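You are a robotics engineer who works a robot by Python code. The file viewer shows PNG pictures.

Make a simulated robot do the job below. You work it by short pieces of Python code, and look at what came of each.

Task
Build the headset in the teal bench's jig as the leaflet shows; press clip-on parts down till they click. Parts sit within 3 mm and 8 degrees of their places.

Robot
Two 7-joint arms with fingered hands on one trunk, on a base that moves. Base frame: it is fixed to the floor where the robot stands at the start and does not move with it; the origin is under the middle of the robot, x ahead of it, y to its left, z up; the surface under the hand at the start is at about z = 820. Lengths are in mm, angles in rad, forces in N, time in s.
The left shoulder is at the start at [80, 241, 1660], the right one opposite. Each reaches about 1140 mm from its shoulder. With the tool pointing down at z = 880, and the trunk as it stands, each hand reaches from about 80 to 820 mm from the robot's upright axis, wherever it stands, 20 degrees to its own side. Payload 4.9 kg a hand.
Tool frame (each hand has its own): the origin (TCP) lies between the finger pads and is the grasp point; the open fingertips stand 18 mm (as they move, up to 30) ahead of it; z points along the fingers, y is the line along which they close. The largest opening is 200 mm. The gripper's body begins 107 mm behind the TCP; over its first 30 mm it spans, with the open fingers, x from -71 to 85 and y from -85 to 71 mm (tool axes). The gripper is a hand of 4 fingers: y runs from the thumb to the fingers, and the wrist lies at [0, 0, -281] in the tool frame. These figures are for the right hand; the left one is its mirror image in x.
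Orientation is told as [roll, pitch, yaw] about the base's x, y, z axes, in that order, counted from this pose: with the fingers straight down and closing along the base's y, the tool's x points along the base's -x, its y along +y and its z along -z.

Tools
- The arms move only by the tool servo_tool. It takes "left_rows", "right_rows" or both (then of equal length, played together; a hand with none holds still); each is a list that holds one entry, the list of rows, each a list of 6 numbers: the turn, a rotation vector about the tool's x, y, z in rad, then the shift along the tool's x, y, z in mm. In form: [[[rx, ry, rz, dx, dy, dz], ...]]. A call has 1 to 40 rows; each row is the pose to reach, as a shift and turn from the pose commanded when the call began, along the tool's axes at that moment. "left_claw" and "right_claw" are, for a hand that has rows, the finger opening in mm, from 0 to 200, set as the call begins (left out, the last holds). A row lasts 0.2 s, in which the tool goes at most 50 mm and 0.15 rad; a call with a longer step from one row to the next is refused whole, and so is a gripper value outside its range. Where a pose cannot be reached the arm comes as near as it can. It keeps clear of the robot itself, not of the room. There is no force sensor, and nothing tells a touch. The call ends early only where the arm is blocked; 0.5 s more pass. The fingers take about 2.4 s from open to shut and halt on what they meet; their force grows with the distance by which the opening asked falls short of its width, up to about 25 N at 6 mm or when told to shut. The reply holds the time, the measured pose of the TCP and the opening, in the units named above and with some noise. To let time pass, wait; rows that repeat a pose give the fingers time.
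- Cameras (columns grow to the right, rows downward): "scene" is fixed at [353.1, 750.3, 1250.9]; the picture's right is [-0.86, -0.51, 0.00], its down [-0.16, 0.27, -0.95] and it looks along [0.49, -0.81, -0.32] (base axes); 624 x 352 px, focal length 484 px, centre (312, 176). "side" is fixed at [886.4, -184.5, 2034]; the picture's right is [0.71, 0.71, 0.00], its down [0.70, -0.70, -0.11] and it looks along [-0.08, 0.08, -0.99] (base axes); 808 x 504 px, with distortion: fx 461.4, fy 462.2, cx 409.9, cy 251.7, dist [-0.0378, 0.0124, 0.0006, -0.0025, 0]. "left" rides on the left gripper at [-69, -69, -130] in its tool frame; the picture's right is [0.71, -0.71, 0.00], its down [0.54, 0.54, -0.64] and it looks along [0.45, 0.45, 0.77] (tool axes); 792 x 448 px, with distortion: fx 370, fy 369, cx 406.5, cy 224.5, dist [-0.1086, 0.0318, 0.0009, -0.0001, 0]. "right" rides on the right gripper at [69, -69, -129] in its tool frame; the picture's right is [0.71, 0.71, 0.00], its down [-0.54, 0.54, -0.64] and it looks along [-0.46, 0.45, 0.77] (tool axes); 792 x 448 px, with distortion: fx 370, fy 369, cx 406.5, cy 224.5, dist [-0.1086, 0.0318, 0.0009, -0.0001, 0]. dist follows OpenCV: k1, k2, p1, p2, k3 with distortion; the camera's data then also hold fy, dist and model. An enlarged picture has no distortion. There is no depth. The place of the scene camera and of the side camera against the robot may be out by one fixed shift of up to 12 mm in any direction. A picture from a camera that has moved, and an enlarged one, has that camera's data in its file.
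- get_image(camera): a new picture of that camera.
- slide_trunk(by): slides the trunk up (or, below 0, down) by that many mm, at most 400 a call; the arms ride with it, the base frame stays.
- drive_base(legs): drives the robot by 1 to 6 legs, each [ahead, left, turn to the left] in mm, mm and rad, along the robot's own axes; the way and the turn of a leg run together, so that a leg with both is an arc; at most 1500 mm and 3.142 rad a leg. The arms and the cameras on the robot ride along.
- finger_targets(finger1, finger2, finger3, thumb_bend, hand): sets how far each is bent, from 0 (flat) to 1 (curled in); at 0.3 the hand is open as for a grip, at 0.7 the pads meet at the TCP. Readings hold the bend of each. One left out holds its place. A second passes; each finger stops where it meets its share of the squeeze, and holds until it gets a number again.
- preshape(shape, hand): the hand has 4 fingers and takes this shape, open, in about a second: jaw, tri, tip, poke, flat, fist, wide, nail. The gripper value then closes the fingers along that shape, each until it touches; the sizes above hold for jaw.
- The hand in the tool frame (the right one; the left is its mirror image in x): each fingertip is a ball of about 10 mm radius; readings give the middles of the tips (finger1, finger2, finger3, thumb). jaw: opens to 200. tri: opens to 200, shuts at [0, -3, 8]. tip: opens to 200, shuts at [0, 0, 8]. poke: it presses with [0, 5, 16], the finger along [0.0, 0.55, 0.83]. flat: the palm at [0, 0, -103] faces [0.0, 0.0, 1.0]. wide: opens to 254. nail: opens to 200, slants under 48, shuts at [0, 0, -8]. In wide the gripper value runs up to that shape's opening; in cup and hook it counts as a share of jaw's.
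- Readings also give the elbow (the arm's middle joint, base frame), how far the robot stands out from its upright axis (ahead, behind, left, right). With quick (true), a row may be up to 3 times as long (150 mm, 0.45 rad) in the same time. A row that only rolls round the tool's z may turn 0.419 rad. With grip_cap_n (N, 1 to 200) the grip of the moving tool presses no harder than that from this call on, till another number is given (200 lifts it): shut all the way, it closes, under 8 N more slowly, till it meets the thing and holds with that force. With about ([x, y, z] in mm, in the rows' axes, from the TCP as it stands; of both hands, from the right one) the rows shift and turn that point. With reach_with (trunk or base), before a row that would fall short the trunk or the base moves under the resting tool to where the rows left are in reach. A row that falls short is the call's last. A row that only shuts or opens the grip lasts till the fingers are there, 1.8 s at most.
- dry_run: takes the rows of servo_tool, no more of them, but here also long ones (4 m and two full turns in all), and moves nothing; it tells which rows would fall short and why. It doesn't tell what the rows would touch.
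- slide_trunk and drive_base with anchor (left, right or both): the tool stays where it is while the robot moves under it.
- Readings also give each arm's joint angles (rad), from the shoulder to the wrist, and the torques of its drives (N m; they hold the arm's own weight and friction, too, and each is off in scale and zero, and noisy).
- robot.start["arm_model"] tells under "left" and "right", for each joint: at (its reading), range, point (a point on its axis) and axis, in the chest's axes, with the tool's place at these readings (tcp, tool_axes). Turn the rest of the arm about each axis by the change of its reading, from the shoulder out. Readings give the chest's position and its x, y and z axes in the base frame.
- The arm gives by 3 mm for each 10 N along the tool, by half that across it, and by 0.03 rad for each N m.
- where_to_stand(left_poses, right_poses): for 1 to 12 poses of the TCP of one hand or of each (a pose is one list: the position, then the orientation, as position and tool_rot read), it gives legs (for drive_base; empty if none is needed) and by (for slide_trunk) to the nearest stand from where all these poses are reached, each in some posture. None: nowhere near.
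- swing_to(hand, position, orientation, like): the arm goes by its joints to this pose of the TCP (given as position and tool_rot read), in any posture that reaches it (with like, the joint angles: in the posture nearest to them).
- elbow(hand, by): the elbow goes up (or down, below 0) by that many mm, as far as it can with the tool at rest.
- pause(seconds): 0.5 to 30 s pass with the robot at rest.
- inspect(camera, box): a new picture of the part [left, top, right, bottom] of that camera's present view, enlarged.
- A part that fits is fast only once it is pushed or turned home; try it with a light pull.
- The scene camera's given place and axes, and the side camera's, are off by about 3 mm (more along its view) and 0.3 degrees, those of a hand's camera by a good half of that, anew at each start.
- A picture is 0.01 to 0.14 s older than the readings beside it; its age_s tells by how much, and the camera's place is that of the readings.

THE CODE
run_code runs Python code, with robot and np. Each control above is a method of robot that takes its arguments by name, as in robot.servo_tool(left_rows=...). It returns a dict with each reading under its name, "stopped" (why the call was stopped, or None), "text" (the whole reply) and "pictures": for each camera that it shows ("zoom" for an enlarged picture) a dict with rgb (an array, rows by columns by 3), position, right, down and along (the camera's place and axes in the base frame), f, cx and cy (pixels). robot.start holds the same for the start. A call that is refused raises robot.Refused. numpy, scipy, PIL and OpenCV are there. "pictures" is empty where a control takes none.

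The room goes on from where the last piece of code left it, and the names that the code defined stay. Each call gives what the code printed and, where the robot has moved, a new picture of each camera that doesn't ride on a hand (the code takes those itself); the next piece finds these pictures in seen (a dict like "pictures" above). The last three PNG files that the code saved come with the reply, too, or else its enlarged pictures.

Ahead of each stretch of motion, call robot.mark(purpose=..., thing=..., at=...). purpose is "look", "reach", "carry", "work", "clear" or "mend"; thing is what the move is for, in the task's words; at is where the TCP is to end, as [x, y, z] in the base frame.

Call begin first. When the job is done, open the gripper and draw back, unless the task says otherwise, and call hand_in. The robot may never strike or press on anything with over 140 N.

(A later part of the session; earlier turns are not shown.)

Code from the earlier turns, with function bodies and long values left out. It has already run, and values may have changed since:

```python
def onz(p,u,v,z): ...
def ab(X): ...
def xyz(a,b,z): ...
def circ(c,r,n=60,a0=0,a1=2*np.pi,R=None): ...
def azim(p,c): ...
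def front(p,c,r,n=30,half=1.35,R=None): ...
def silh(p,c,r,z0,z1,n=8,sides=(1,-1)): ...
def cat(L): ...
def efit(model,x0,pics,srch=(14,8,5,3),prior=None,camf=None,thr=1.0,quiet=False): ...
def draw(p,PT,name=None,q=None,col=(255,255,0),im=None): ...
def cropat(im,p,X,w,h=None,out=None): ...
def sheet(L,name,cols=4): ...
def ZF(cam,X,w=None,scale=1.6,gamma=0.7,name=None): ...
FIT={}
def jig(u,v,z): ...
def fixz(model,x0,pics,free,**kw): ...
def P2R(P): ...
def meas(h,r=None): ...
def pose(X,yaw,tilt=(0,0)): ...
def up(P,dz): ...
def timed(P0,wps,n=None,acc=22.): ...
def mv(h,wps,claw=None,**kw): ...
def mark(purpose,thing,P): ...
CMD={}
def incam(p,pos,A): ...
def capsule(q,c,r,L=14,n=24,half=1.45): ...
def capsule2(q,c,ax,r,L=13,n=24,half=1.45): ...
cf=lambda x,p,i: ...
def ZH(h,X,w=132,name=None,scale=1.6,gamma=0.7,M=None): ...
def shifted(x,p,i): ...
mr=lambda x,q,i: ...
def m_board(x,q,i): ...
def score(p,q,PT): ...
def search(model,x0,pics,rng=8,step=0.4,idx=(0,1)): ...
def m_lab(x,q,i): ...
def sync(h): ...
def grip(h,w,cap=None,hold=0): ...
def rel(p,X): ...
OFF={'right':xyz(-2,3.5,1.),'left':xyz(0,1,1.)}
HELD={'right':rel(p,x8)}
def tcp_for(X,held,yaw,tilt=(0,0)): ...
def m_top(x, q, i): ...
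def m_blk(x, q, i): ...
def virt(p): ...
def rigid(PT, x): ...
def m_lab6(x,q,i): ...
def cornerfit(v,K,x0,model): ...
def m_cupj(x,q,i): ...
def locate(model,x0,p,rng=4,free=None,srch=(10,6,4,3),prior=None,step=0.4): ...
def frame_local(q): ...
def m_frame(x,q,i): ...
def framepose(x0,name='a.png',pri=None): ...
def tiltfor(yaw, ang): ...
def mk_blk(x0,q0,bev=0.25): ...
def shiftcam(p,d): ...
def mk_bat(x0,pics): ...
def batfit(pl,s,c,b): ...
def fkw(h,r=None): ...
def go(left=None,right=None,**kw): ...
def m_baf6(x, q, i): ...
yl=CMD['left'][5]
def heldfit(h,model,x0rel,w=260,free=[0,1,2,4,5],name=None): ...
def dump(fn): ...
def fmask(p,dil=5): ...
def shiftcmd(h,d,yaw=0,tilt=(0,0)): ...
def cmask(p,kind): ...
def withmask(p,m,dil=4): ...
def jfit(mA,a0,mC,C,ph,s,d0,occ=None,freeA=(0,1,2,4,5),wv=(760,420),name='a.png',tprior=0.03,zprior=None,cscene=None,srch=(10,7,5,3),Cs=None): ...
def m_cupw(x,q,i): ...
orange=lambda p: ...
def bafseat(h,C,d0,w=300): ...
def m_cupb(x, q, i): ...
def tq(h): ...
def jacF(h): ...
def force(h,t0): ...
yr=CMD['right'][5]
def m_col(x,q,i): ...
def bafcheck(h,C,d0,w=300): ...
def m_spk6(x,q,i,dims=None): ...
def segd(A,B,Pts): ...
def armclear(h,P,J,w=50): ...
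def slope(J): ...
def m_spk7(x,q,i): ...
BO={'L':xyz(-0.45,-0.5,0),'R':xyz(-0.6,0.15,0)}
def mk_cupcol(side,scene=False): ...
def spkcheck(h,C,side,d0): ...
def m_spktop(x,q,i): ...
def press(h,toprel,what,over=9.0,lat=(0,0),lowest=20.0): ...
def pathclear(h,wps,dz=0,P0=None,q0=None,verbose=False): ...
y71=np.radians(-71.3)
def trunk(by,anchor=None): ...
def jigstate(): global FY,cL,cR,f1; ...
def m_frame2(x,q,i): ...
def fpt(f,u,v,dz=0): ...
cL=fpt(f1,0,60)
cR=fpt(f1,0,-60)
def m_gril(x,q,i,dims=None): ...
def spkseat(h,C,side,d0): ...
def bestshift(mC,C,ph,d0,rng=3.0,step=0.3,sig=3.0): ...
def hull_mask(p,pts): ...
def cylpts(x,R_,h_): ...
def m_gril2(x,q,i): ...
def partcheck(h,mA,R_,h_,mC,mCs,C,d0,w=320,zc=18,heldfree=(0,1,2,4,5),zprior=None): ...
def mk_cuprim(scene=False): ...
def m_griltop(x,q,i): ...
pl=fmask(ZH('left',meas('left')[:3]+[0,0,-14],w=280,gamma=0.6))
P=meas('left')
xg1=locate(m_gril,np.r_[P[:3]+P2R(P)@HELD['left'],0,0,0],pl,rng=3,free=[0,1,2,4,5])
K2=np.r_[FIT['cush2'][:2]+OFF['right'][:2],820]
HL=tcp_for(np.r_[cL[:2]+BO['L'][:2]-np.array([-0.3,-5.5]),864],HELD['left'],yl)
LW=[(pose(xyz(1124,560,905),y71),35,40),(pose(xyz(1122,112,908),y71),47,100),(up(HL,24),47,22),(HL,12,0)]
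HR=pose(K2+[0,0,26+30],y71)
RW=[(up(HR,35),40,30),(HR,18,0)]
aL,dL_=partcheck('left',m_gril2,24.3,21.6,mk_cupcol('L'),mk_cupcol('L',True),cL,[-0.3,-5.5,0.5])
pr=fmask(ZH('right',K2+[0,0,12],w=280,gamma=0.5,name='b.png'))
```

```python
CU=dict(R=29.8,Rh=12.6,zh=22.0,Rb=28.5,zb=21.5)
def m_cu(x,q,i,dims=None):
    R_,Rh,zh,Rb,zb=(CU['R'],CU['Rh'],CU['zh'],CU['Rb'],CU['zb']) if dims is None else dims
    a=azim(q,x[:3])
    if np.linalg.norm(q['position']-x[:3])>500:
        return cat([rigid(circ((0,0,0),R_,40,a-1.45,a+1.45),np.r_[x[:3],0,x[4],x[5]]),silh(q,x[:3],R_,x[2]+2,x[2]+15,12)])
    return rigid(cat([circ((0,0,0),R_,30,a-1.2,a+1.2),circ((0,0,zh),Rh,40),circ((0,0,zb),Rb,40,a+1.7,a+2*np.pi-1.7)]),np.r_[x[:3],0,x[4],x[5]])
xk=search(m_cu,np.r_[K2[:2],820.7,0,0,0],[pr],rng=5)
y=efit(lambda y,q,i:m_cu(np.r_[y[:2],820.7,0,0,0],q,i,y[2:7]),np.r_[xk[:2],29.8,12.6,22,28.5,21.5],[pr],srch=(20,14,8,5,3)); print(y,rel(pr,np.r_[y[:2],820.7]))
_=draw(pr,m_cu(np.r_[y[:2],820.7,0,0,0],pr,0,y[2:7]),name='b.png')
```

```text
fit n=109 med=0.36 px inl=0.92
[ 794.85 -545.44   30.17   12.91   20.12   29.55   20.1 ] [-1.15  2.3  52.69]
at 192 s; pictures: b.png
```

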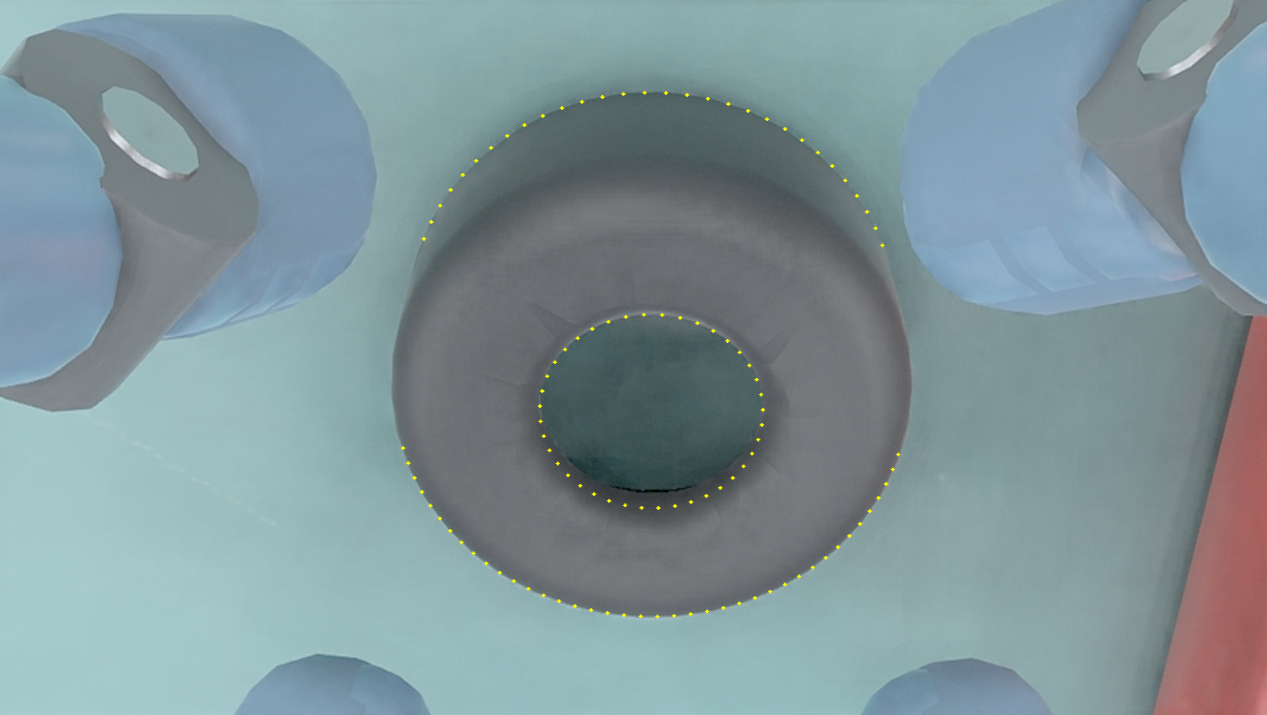

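```python
print('inner R',np.linalg.norm(onz(pr,655,490,820.7)[:2]-y[:2]))
CU.update(R=30.1,Rh=12.9,zh=20.1,Rb=29.5,zb=20.1)
def m_cu(x,q,i,dims=None):
    R_,Rh,zh,Rb,zb=(CU['R'],CU['Rh'],CU['zh'],CU['Rb'],CU['zb']) if dims is None else dims
    a=azim(q,x[:3])
    if np.linalg.norm(q['position']-x[:3])>500:
        return cat([rigid(circ((0,0,0),R_,40,a-1.45,a+1.45),np.r_[x[:3],0,x[4],x[5]]),silh(q,x[:3],R_,x[2]+2,x[2]+15,12)])
    return rigid(cat([circ((0,0,0),R_,30,a-1.2,a+1.2),circ((0,0,zh),Rh,24,a-1.5,a+1.5),circ((0,0,zb),Rb,40,a+1.7,a+2*np.pi-1.7)]),np.r_[x[:3],0,x[4],x[5]])
xk=np.r_[y[:2],820.7,0,0,0]
aL[2]-=1.5
TLf=shiftcmd('left',cL+BO['L']+[0,0,11.0]-aL[:3])
TRf=shiftcmd('right',xk[:3]+[0,0,25.7]-pr['M'][:3])
P_a=TLf.copy(); P_a[2]=CMD['left'][2]-1
r=go(left=[(P_a,4,2),(TLf,4,0)],right=[(TRf,10,0)],stretch=False)
aL,dL_=partcheck('left',m_gril2,24.3,21.6,mk_cupcol('L'),mk_cupcol('L',True),cL,[-0.3,-5.5,0.0])
pr=fmask(ZH('right',xk[:3]+[0,0,12],w=320,gamma=0.5))
xk=locate(m_cu,xk,pr,rng=3,free=[0,1,2]); print(xk,rel(pr,xk[:3])); _=draw(pr,m_cu(xk,pr,0),name='b.png')
```

```text
inner R 23.62830346468595
t193.1 left abz [710.44 124.92 881.1 ] yaw -115.7 err [-2.46 -1.56 -0.62] [ 3. -0.  6.] w 45.5 q [-0.43 -0.15 -0.11  1.93 -0.02 -1.78  0.71] chest z 1564.2
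t193.1 right abz [ 954.68 -137.56  847.4 ] yaw -71.0 err [-0.81 -0.07 -1.6 ] [2. 4. 4.] w 76.6 q [ 0.12  0.38 -0.32  1.22  0.12 -1.59 -0.77] chest z 1564.2
   fk-true [-8.43 -4.31 -3.51]  read-true [-2.71 -4.26 -3.98]
   fk-true [-3.4   4.13  1.94]  read-true [1.35 2.56 0.5 ]
  fit n=83 med=0.26 px inl=0.94
  fit n=140 med=0.52 px inl=0.84
scene shift [0.01 0.84 0.  ]
  fit n=217 med=0.55 px inl=0.89
part-target abz [-0.63  2.25  9.45] yaw/tilt deg [ 0.    0.3  -0.47] camshift [-1.08 -5.25 -1.64] rel [-1.87 -0.9  25.93]
  fit n=94 med=0.67 px inl=0.91
[ 794.55 -546.75  822.02    0.      0.      0.  ] [ 0.04  0.17 25.38]
at 193 s; pictures: scene, side, a.png, b.png
```

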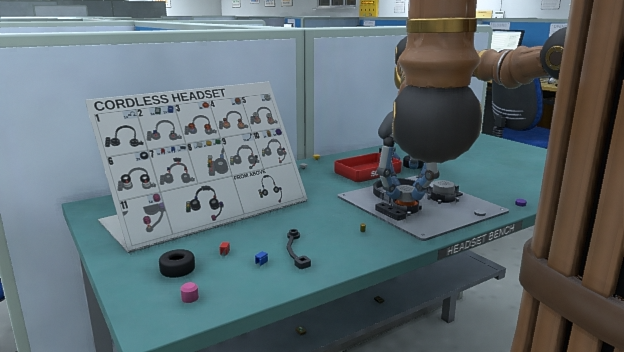

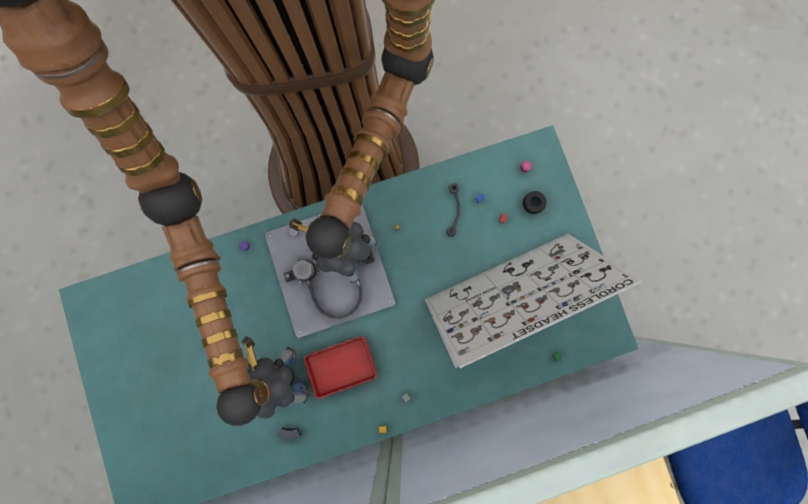

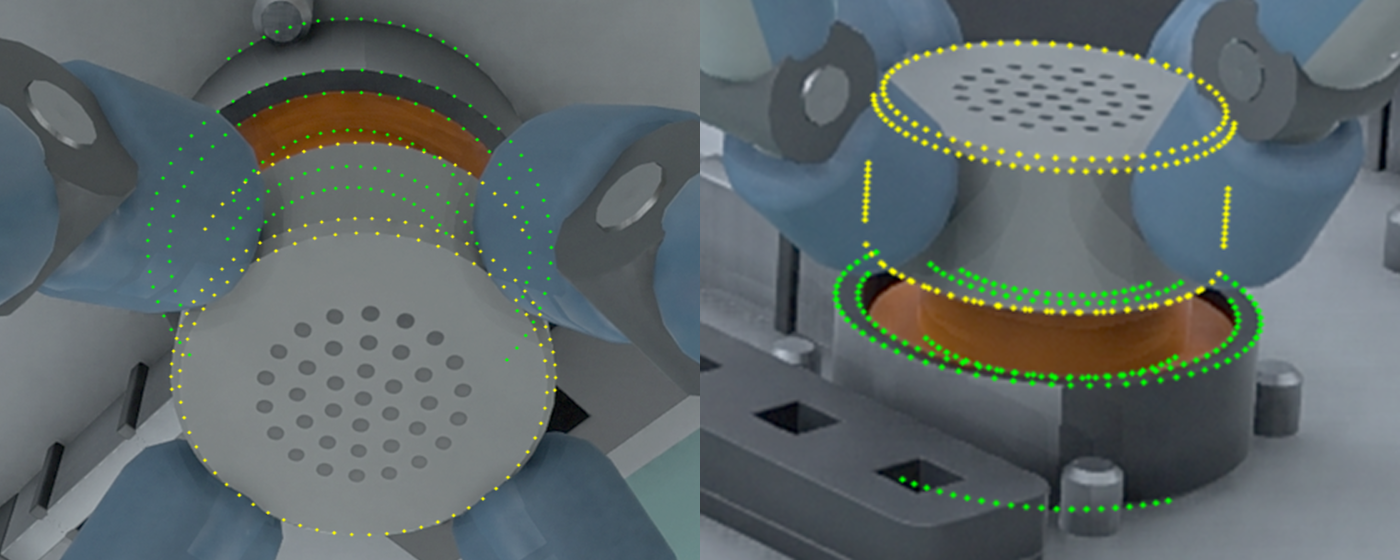

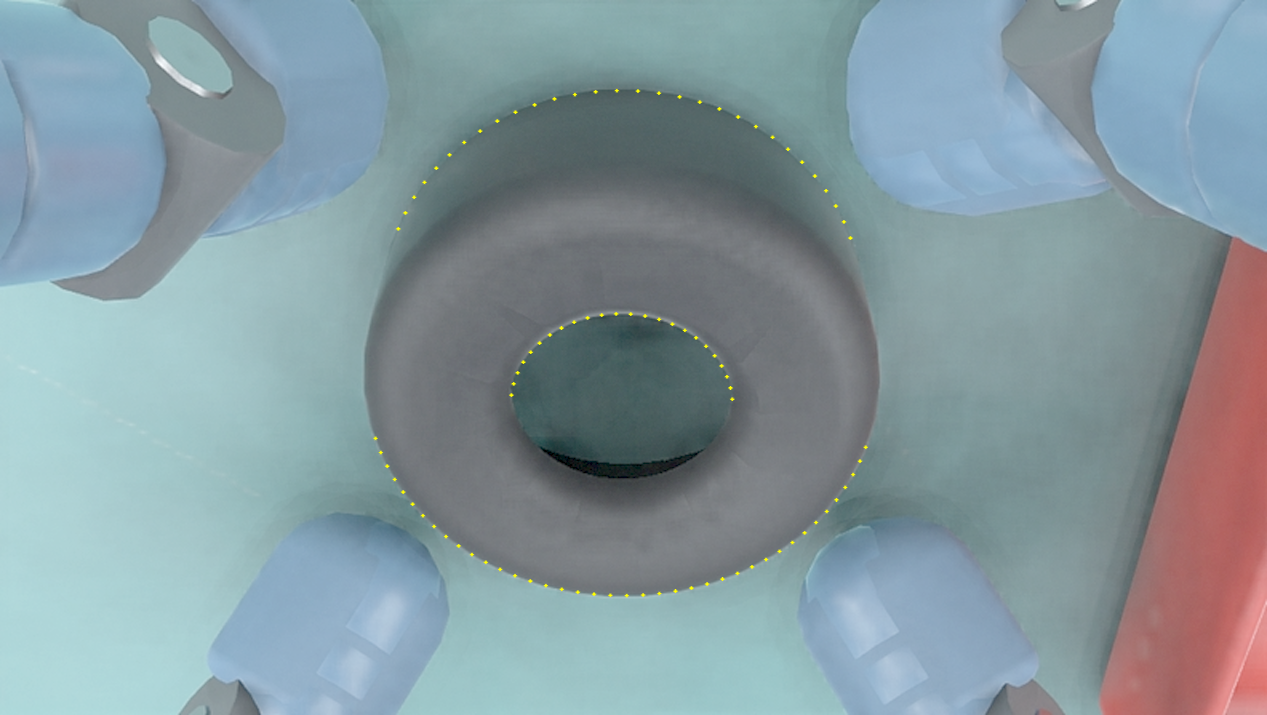

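```python
print('inner R',np.linalg.norm(onz(pr,620,464,xk[2])[:2]-xk[:2]))
TLf=shiftcmd('left',xyz(-0.1,-2.2,0))
r=go(left=[(TLf,1.2,0)],right=[(CMD['right'].copy(),10,0)],rc=0,grip_cap_n=8)
aL,dL_=partcheck('left',m_gril2,24.3,21.6,mk_cupcol('L'),mk_cupcol('L',True),cL,dL_)
```

```text
inner R 23.373077327441994
t193.9 left abz [708.43 123.81 881.3 ] yaw -116.0 err [-3.69  0.27 -0.42] [2. 0. 2.] w 45.6 q [-0.43 -0.15 -0.12  1.94 -0.02 -1.78  0.71] chest z 1564.2
t193.9 right abz [ 954.72 -137.65  847.3 ] yaw -71.0 err [-0.81 -0.17 -1.7 ] [2. 4. 4.] w 60.7 q [ 0.12  0.38 -0.32  1.22  0.12 -1.59 -0.77] chest z 1564.2
   fk-true [-7.88 -3.36 -1.95]  read-true [-4.63 -3.17 -3.78]
   fk-true [-3.18  4.17  1.85]  read-true [1.4  2.47 0.4 ]
  fit n=84 med=0.24 px inl=0.95
  fit n=141 med=0.54 px inl=0.87
scene shift [0.02 0.84 0.  ]
  fit n=221 med=0.54 px inl=0.91
part-target abz [-0.91  1.55 10.52] yaw/tilt deg [ 0.   -0.46 -0.11] camshift [ 0.63 -5.68 -0.95] rel [-1.79 -0.87 25.76]
at 194 s; pictures: scene, side, a.png
```

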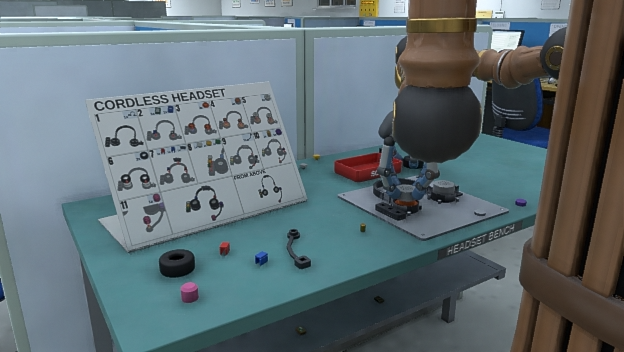

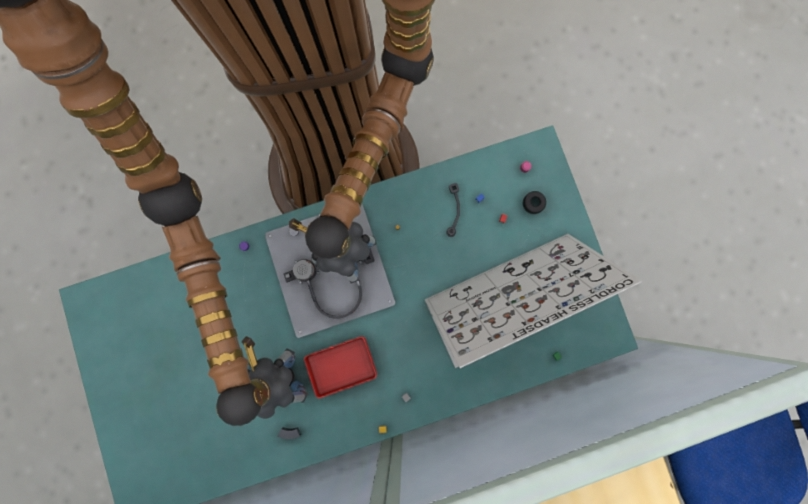

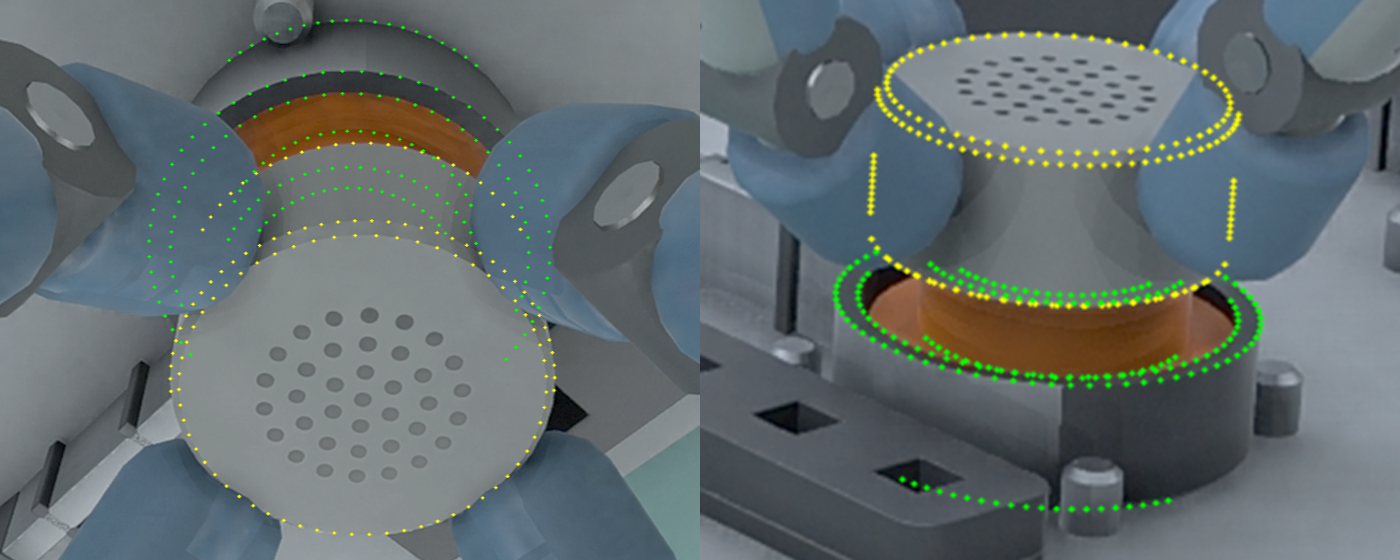

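```python
r=mv('left',[(shiftcmd('left',xyz(0.2,-1.2,-1.2)),2,0)])
aL,dL_=partcheck('left',m_gril2,24.3,21.6,mk_cupcol('L'),mk_cupcol('L',True),cL,dL_)
pr=fmask(ZH('right',xk[:3]+[0,0,12],w=320,gamma=0.5))
xk=locate(m_cu,xk,pr,rng=3,free=[0,1,2,4,5]); print(xk,rel(pr,xk[:3]),r['right_width'],r['right_fingertips']); _=draw(pr,m_cu(xk,pr,0),name='b.png')
```

```text
t194.7 left abz [709.89 121.97 880.2 ] yaw -116.0 err [-2.84 -0.87 -0.32] [ 3. -0.  2.] w 45.6 q [-0.43 -0.15 -0.12  1.93 -0.02 -1.78  0.71] chest z 1564.2
   fk-true [-7.45 -2.65 -2.49]  read-true [-3.36 -3.81 -3.68]
  fit n=84 med=0.26 px inl=0.93
  fit n=143 med=0.53 px inl=0.87
scene shift [0.03 0.81 0.  ]
  fit n=210 med=0.56 px inl=0.89
part-target abz [-0.38  0.26  9.41] yaw/tilt deg [ 0.   -0.43 -0.15] camshift [-0.   -4.81 -0.94] rel [-1.78 -0.86 25.78]
  fit n=60 med=0.27 px inl=0.97
[ 794.05 -545.34  823.21    0.      0.     -0.  ] [ 1.77  0.12 24.09] 56.6 [[37.9, 0.9, 7.2], [0.0, 37.9, 7.3], [-36.2, 0.5, 8.5], [-0.2, -36.4, 8.3]]
at 195 s; pictures: scene, side, a.png, b.png
```

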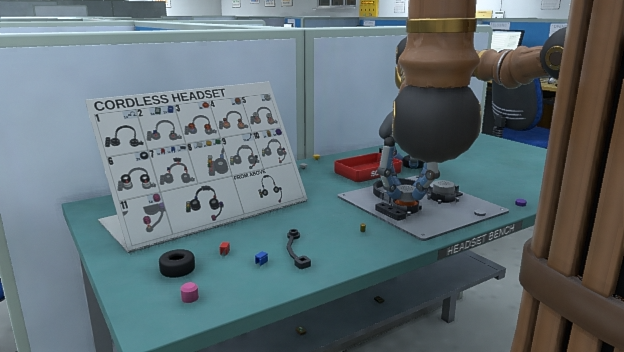

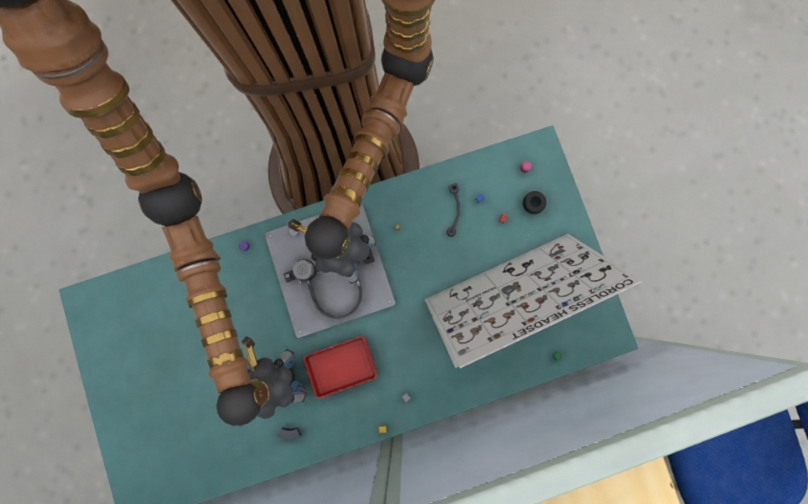

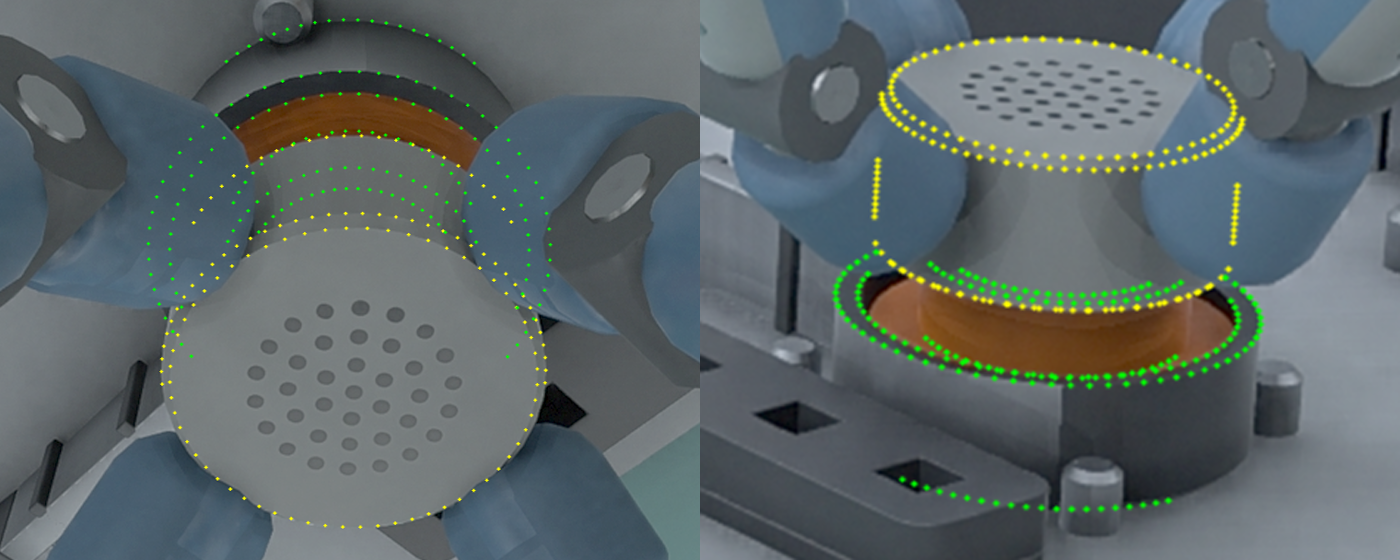

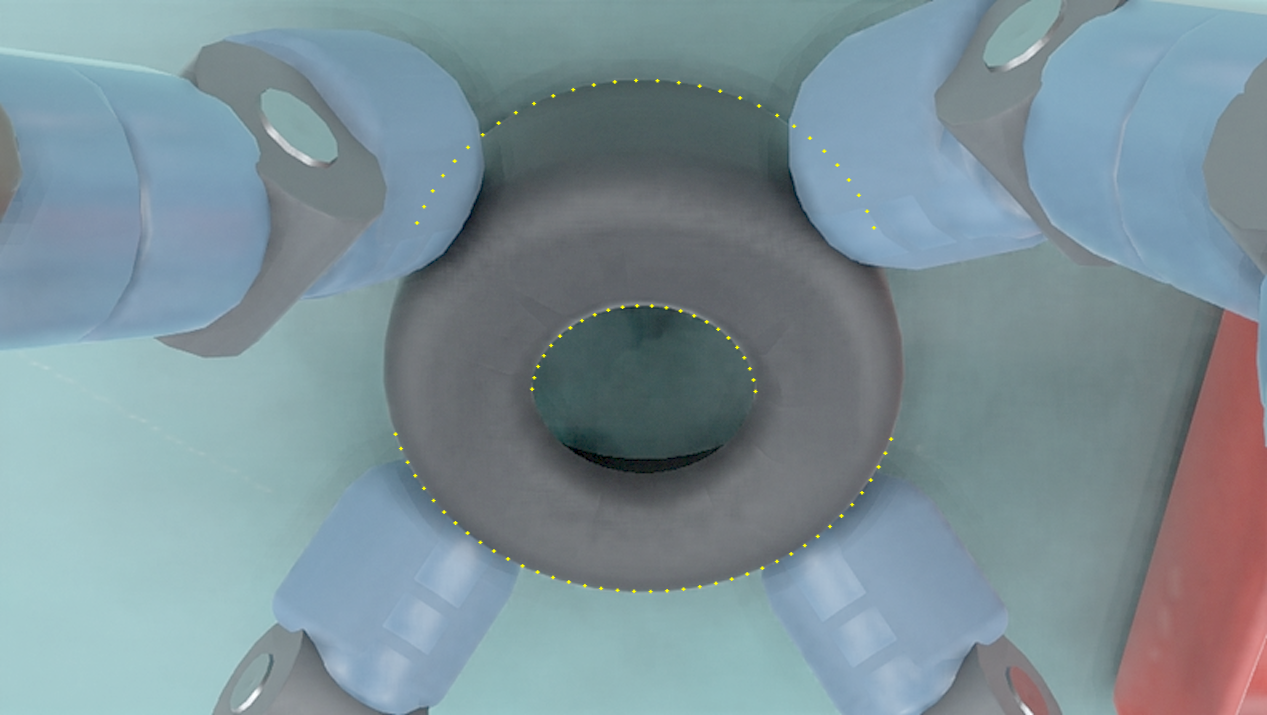

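```python
HELD['right']=rel(pr,xk[:3]); HELD['left']=np.array([-1.78,-0.86,25.8])
t0=tq('left')
r=mv('left',[(shiftcmd('left',xyz(-0.3,-0.2,-12.0)),2.5,0)])
print(force('left',t0))
aL,dL_=partcheck('left',m_griltop,24.3,21.6,mk_cuprim(),mk_cuprim(True),cL,dL_,zc=10)
```

```text
t196.2 left abz [709.8  121.93 869.2 ] yaw -116.0 err [-2.58 -0.82  0.68] [2. 0. 2.] w 45.8 q [-0.43 -0.15 -0.12  1.9  -0.02 -1.76  0.71] chest z 1564.3
   fk-true [-7.12 -3.92 -1.07]  read-true [-3.15 -3.65 -2.68]
(np.float64(-1.1131578520720844), array([ 0.15, -0.38, -1.36]))
  fit n=69 med=0.24 px inl=0.97
  fit n=29 med=0.63 px inl=0.83
scene shift [-0.59  0.61  0.  ]
  fit n=160 med=0.40 px inl=0.88
part-target abz [ 0.07 -0.16 -1.55] yaw/tilt deg [ 0.    0.2  -0.28] camshift [ 0.09 -5.58 -1.04] rel [-1.48 -0.74 25.65]
at 196 s; pictures: scene, side, a.png
```

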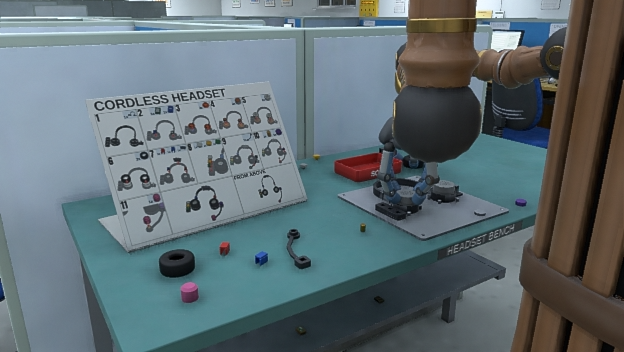

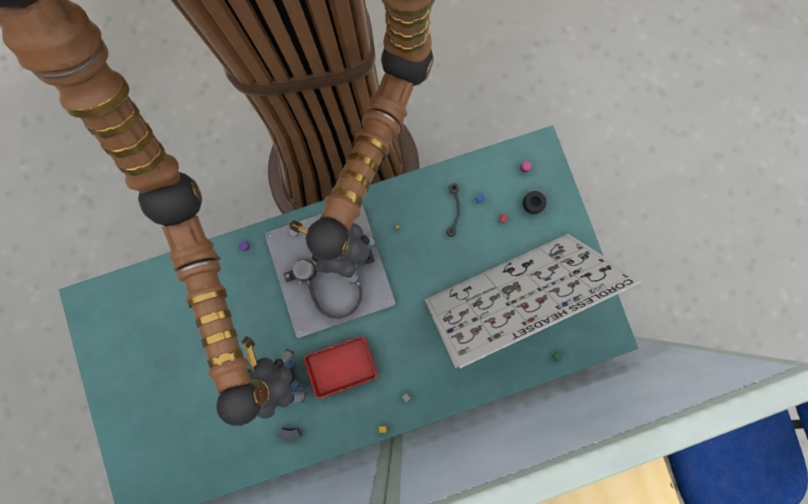

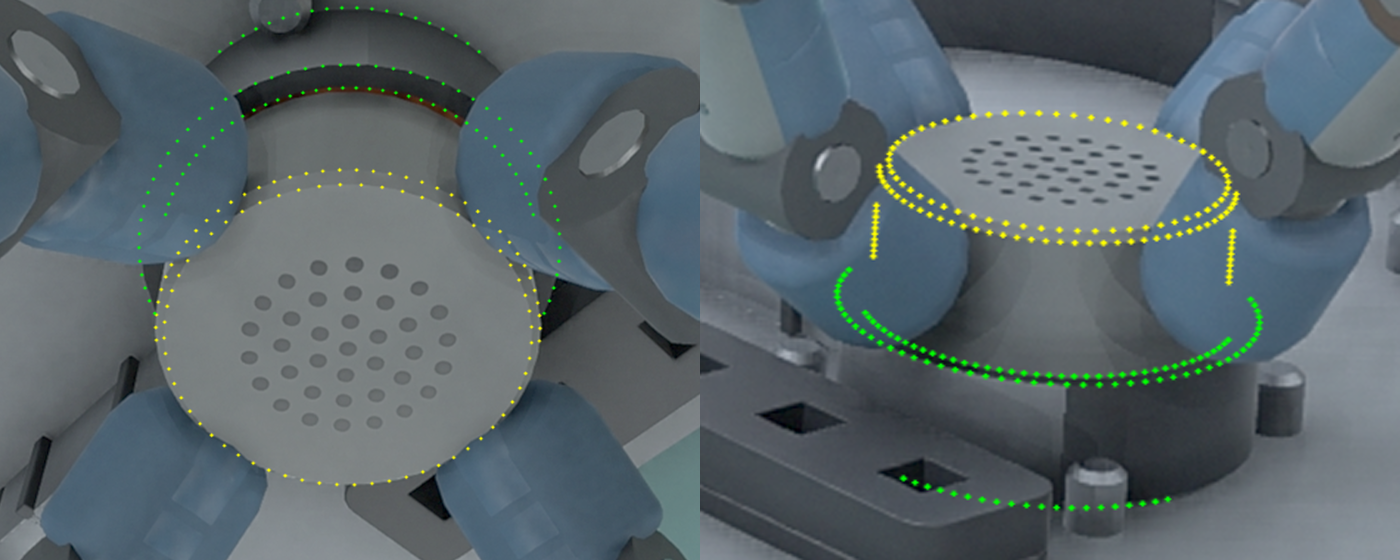

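```python
mark('clear','second grille',CMD['left'])
r=grip('left',57,cap=200)
t0=press('left',5.0,'second grille',over=10,lat=(-1.2,-0.6),lowest=22.5)
s=ZF('scene',jig(0,0,850),w=104,gamma=0.6,name='b.png')
```

```text
t197.6 left abz [709.72 121.88 868.7 ] yaw -115.9 err [-2.68 -0.82  0.18] [4. 0. 4.] w 57.1 q [-0.43 -0.15 -0.12  1.9  -0.02 -1.75  0.71] chest z 1564.2
   fk-true [-6.96 -3.99 -2.  ]  read-true [-3.24 -3.7  -3.18]
[[-38.1, 0.1, 8.1], [-0.7, 38.2, 8.2], [37.7, 0.2, 9.2], [0.3, -38.0, 7.5]]
t198.6 left abz [707.3  121.35 890.2 ] yaw -115.9 err [-4.01  0.6   0.18] [3. 1. 4.] w 57.1 q [-0.43 -0.15 -0.12  1.95 -0.02 -1.8   0.71] chest z 1564.2
   fk-true [-7.39 -2.64 -2.5 ]  read-true [-5.06 -3.02 -3.18]
t201.1 left abz [707.21 121.31 890.1 ] yaw -115.9 err [-4.11  0.6   0.08] [3. 1. 4.] w 0.0 q [-0.43 -0.15 -0.12  1.95 -0.02 -1.8   0.71] chest z 1564.2
   fk-true [-7.83 -2.87 -2.92]  read-true [-5.15 -3.07 -3.28]
[[-10.3, 0.4, 10.1], [0.6, 11.8, 10.5], [9.9, -0.3, 10.2], [0.4, -11.7, 8.4]]
t202.2 left abz [708.63 120.01 885.4 ] yaw -115.9 err [-3.41 -1.2   9.38] [ 4. -3.  3.] w 0.0 q [-0.43 -0.14 -0.12  1.93 -0.02 -1.79  0.71] chest z 1564.1
   fk-true [-7.4  -2.35  6.17]  read-true [-3.72 -4.37  6.02]
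dz fk -4.91518152221397 force (np.float64(-22.442006107551904), array([  1.89,  -4.27, -25.05])) [[-9.8, -1.2, 8.7], [-0.3, 8.0, 8.6], [9.3, -1.1, 8.7], [0.6, -10.1, 9.4]]
at 202 s; pictures: scene, side, b.png
```

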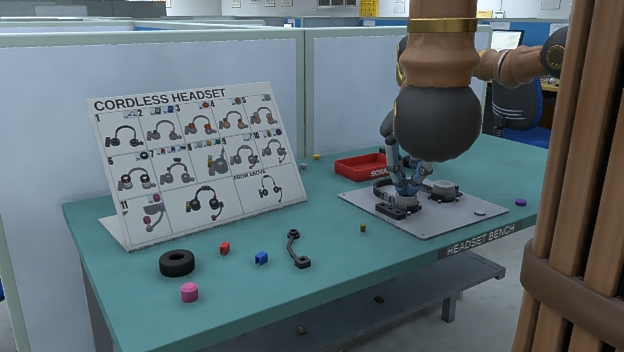

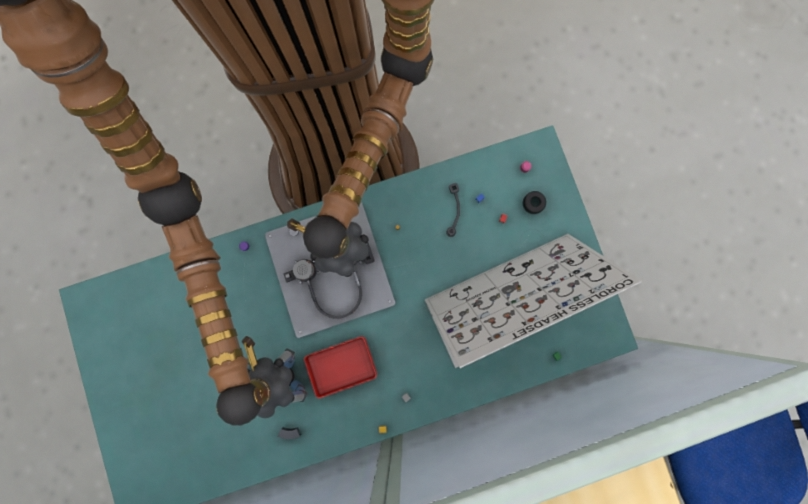

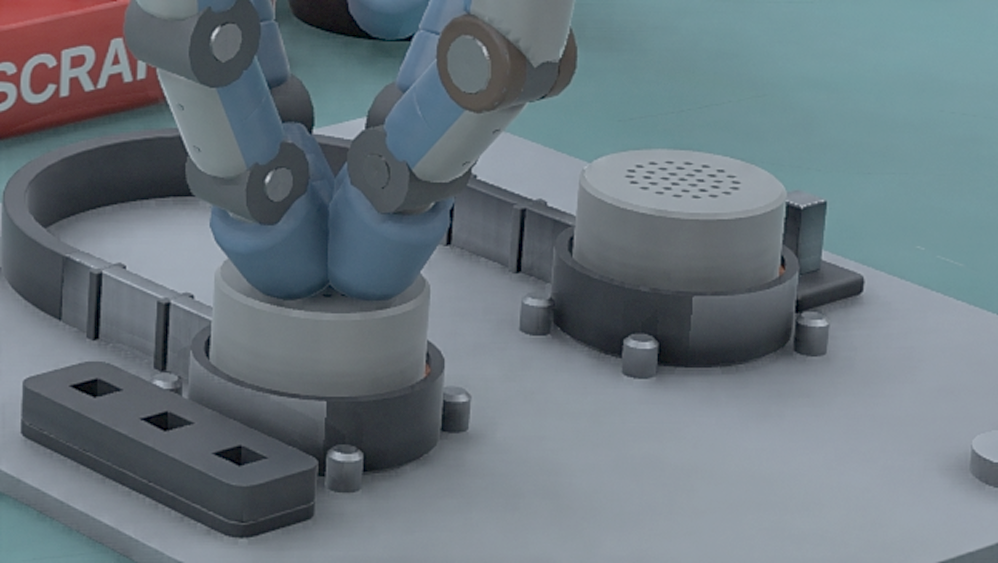

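```python
ps=[ZF('side',cR,w=135,gamma=0.6),ZF('scene',cR+[0,0,10],w=104,gamma=0.6)]
xc=efit(mk_cuprim(True),cR,ps[1:],srch=(6,4,3),prior=lambda x:(x-cR)/0.7)
xgR=fixz(m_griltop,np.r_[cR[:2],841.5,0,0,0],ps,(0,1,2,4,5),srch=(8,6,4,3)); print('gril R - cup',ab(xgR[:3]-cR),np.degrees(xgR[4:]),ab(xc-cR))
sheet([cropat(draw(q,cat([m_griltop(xgR,q,0),m_cupj(cR,q,0)])),q,cR+[0,0,8],420,340,700) for q in ps],'a.png',2)
P1=up(CMD['left'],30)
mark('clear','second grille',P1)
r=go(left=[(P1,22,0)],right=[(up(CMD['right'],18),8,0)])
K1=np.r_[FIT['cush1'][:2]+OFF['left'][:2],820]
HL=pose(K1+[0,0,26+30],yl)
dRc=np.array([0.3,-5.2,-2.0])
HR=tcp_for(np.r_[xgR[:2]-dRc[:2],863+6+2],HELD['right'],y71)
LW=[(up(HL,30),47,25),(HL,18,0)]
RW=[(up(CMD['right'],40),20,25),(up(HR,14),35,12),(HR,10,0)]
pathclear('left',LW); go(left=LW,right=RW,dry=True)
mark('carry','cushion over the right grille; left hand to the other cushion',HR)
r=go(left=LW,right=RW,lc=76)
pl=fmask(ZH('left',K1+[0,0,12],w=280,gamma=0.5))
xk1=locate(m_cu,np.r_[K1,0,0,0],pl,rng=6,free=[0,1,2]); print(xk1,rel(pl,xk1[:3])); _=draw(pl,m_cu(xk1,pl,0),name='b.png')
```

```text
fit n=126 med=0.31 px inl=0.92
  fit n=216 med=0.37 px inl=0.94
gril R - cup [-0.34 -0.14 -2.45] [-0.01  0.2 ] [-0.29 -0.13  0.14]
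t203.3 left abz [707.87 119.74 904.2 ] yaw -115.9 err [-4.21 -1.1  -1.82] [3. 2. 4.] w 0.0 q [-0.43 -0.14 -0.13  1.98 -0.02 -1.84  0.72] chest z 1565.1
t203.3 right abz [ 954.59 -137.16  863.4 ] yaw -71.0 err [-0.71  0.33 -3.6 ] [2. 4. 4.] w 56.6 q [ 0.12  0.38 -0.31  1.27  0.11 -1.63 -0.77] chest z 1565.1
   fk-true [-9.61 -3.53 -3.26]  read-true [-4.49 -4.64 -5.18]
   fk-true [-3.74  3.16  2.12]  read-true [ 1.26  2.96 -1.5 ]
14 rows {'fore': 229, 'wrist': 220, 'neck': 161, 'hand': 48, 'cam': 230, 'wall_hand': 414, 'wall_cam': 534, '-err': -0.0} q [-0.12 -0.17  0.82  1.88  0.13 -1.76 -0.51]
14 rows; every row is in reach
left fingertips at the last pose, as now bent (base frame): [[926.0, 229.0, 866.0], [939.0, 234.0, 866.0], [935.0, 246.0, 866.0], [922.0, 242.0, 867.0]]
right fingertips at the last pose, as now bent (base frame): [[624.0, -280.0, 885.0], [672.0, -304.0, 884.0], [648.0, -350.0, 884.0], [602.0, -328.0, 885.0]]
t207.2 left abz [726.98 627.66 874.5 ] yaw -115.9 err [-5.45  1.61 -1.5 ] [3. 2. 4.] w 74.8 q [-0.14 -0.21  0.82  1.9   0.15 -1.75 -0.47] chest z 1565.2
t207.2 right abz [709.82  -0.92 890.  ] yaw -71.0 err [-1.53  1.11 -5.09] [2. 5. 4.] w 56.4 q [ 0.04 -0.18 -0.39  1.96 -0.07 -1.8  -0.62] chest z 1565.2
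   fk-true [-9.24 -4.22 -3.8 ]  read-true [-6.8  -2.75 -4.86]
   fk-true [-4.15  5.07 -0.79]  read-true [ 0.19  3.3  -2.99]
  fit n=94 med=0.49 px inl=1.00
[936.5  241.97 820.57   0.     0.     0.  ] [ 4.59  5.11 53.92]
at 207 s; pictures: scene, side, a.png, b.png
```

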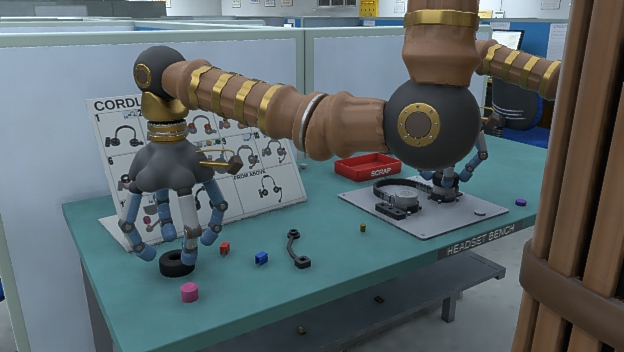

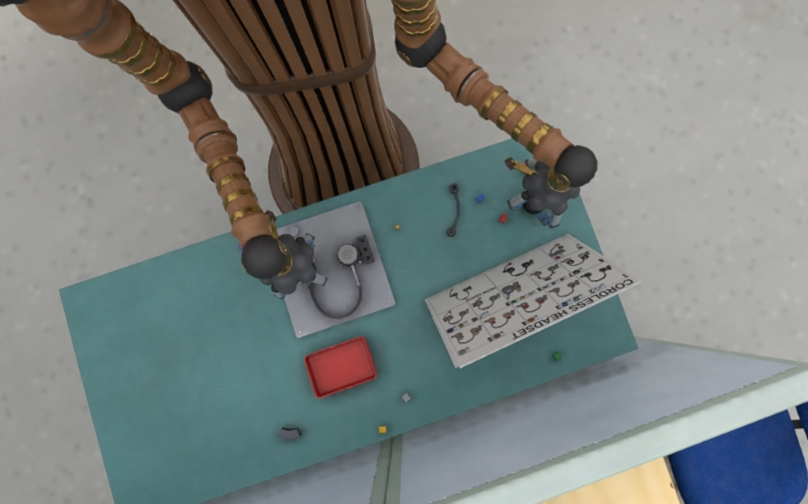

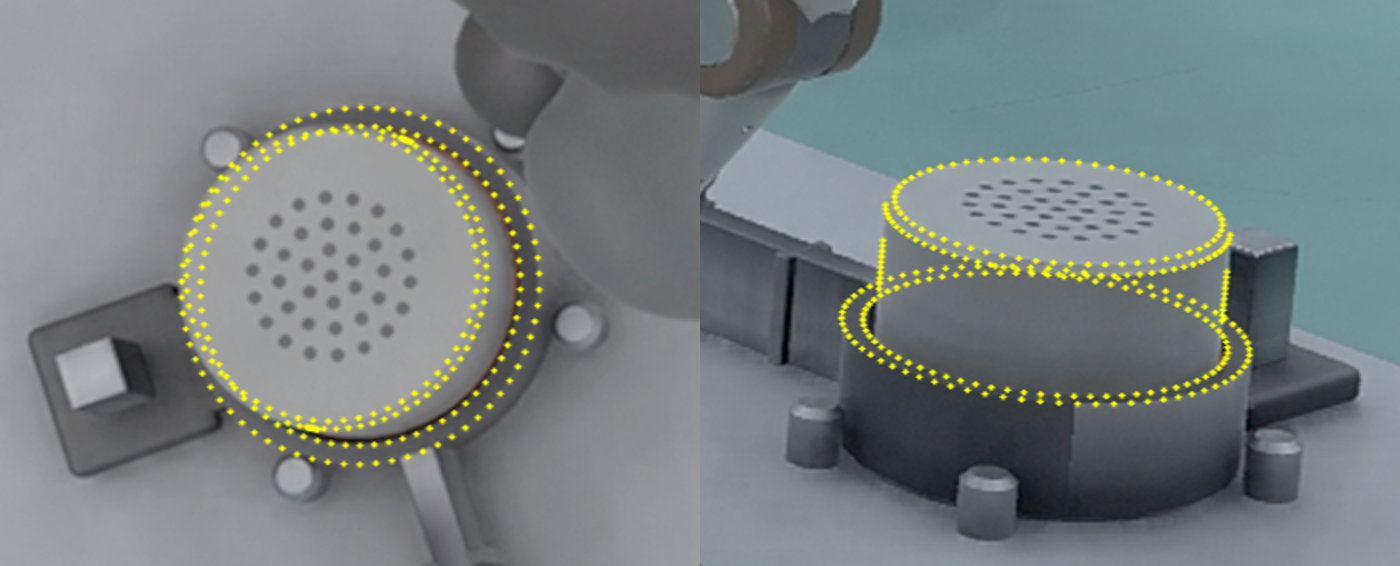

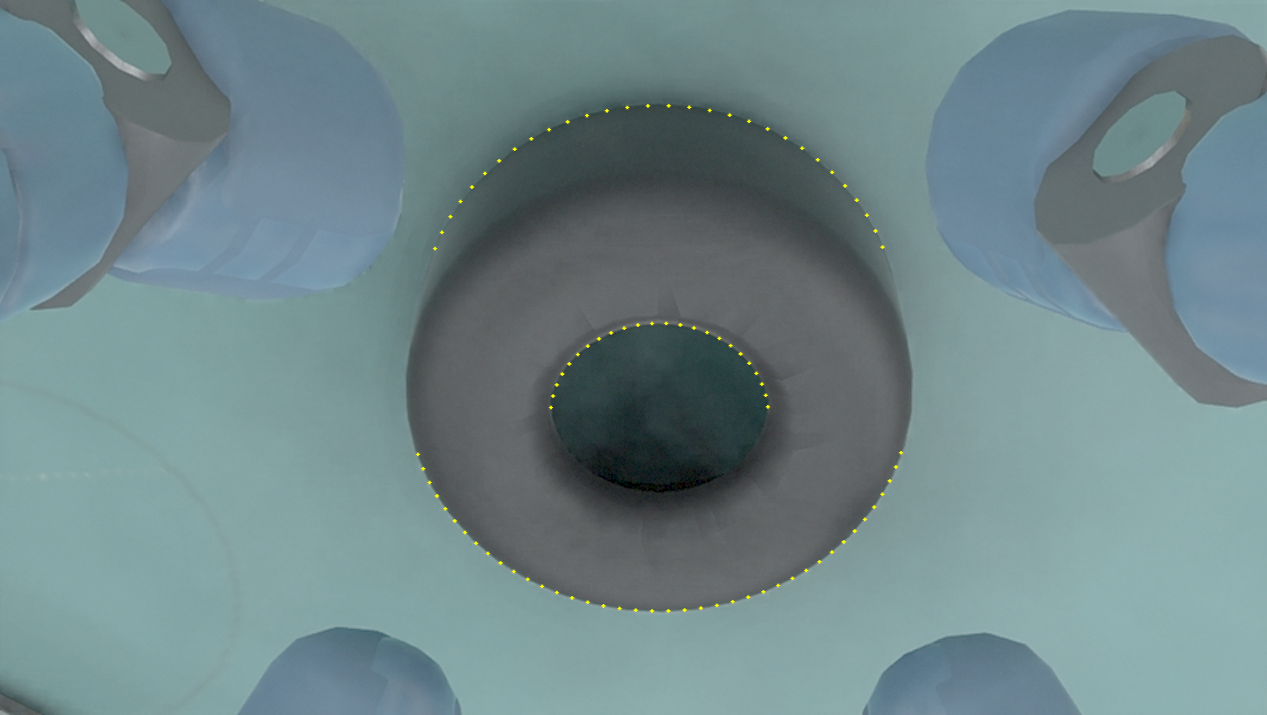

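```python
def mk_cupgr(scene=False):
    def m(x,q,i):
        a=azim(q,x[:3])
        L=[circ(x[:3],28.92,50,a-1.9,a+1.9),circ(x[:3],25.88,30,a-1.1,a+1.1),front(q,(x[0],x[1],x[2]-18.1),28.92,20,1.3 if scene else 0.7)]
        if scene: L+= [silh(q,x[:3],28.92,x[2]-10,x[2]-1,8),silh(q,x[:3],24.3,x[2]+3,x[2]+14,8)]
        return cat(L)
    return m
cR=cR+xyz(-0.3,-0.13,0)
aR,dR=partcheck('right',m_cu,30.1,22,mk_cupgr(),mk_cupgr(True),cR,dRc,w=360,zc=22)
pr=fmask(ZH('right',meas('right')[:3]+[0,0,-28],w=360,gamma=0.55,name='b.png'))
```

```text
fit n=58 med=0.32 px inl=0.93
  fit n=126 med=0.42 px inl=0.90
scene shift [-0.32  0.31  0.  ]
  fit n=161 med=0.63 px inl=0.80
part-target abz [-2.97 -0.04 20.36] yaw/tilt deg [ 0.   -0.1   0.83] camshift [-0.33 -4.88 -1.64] rel [ 1.71 -0.28 23.94]
at 207 s; pictures: a.png, b.png
```

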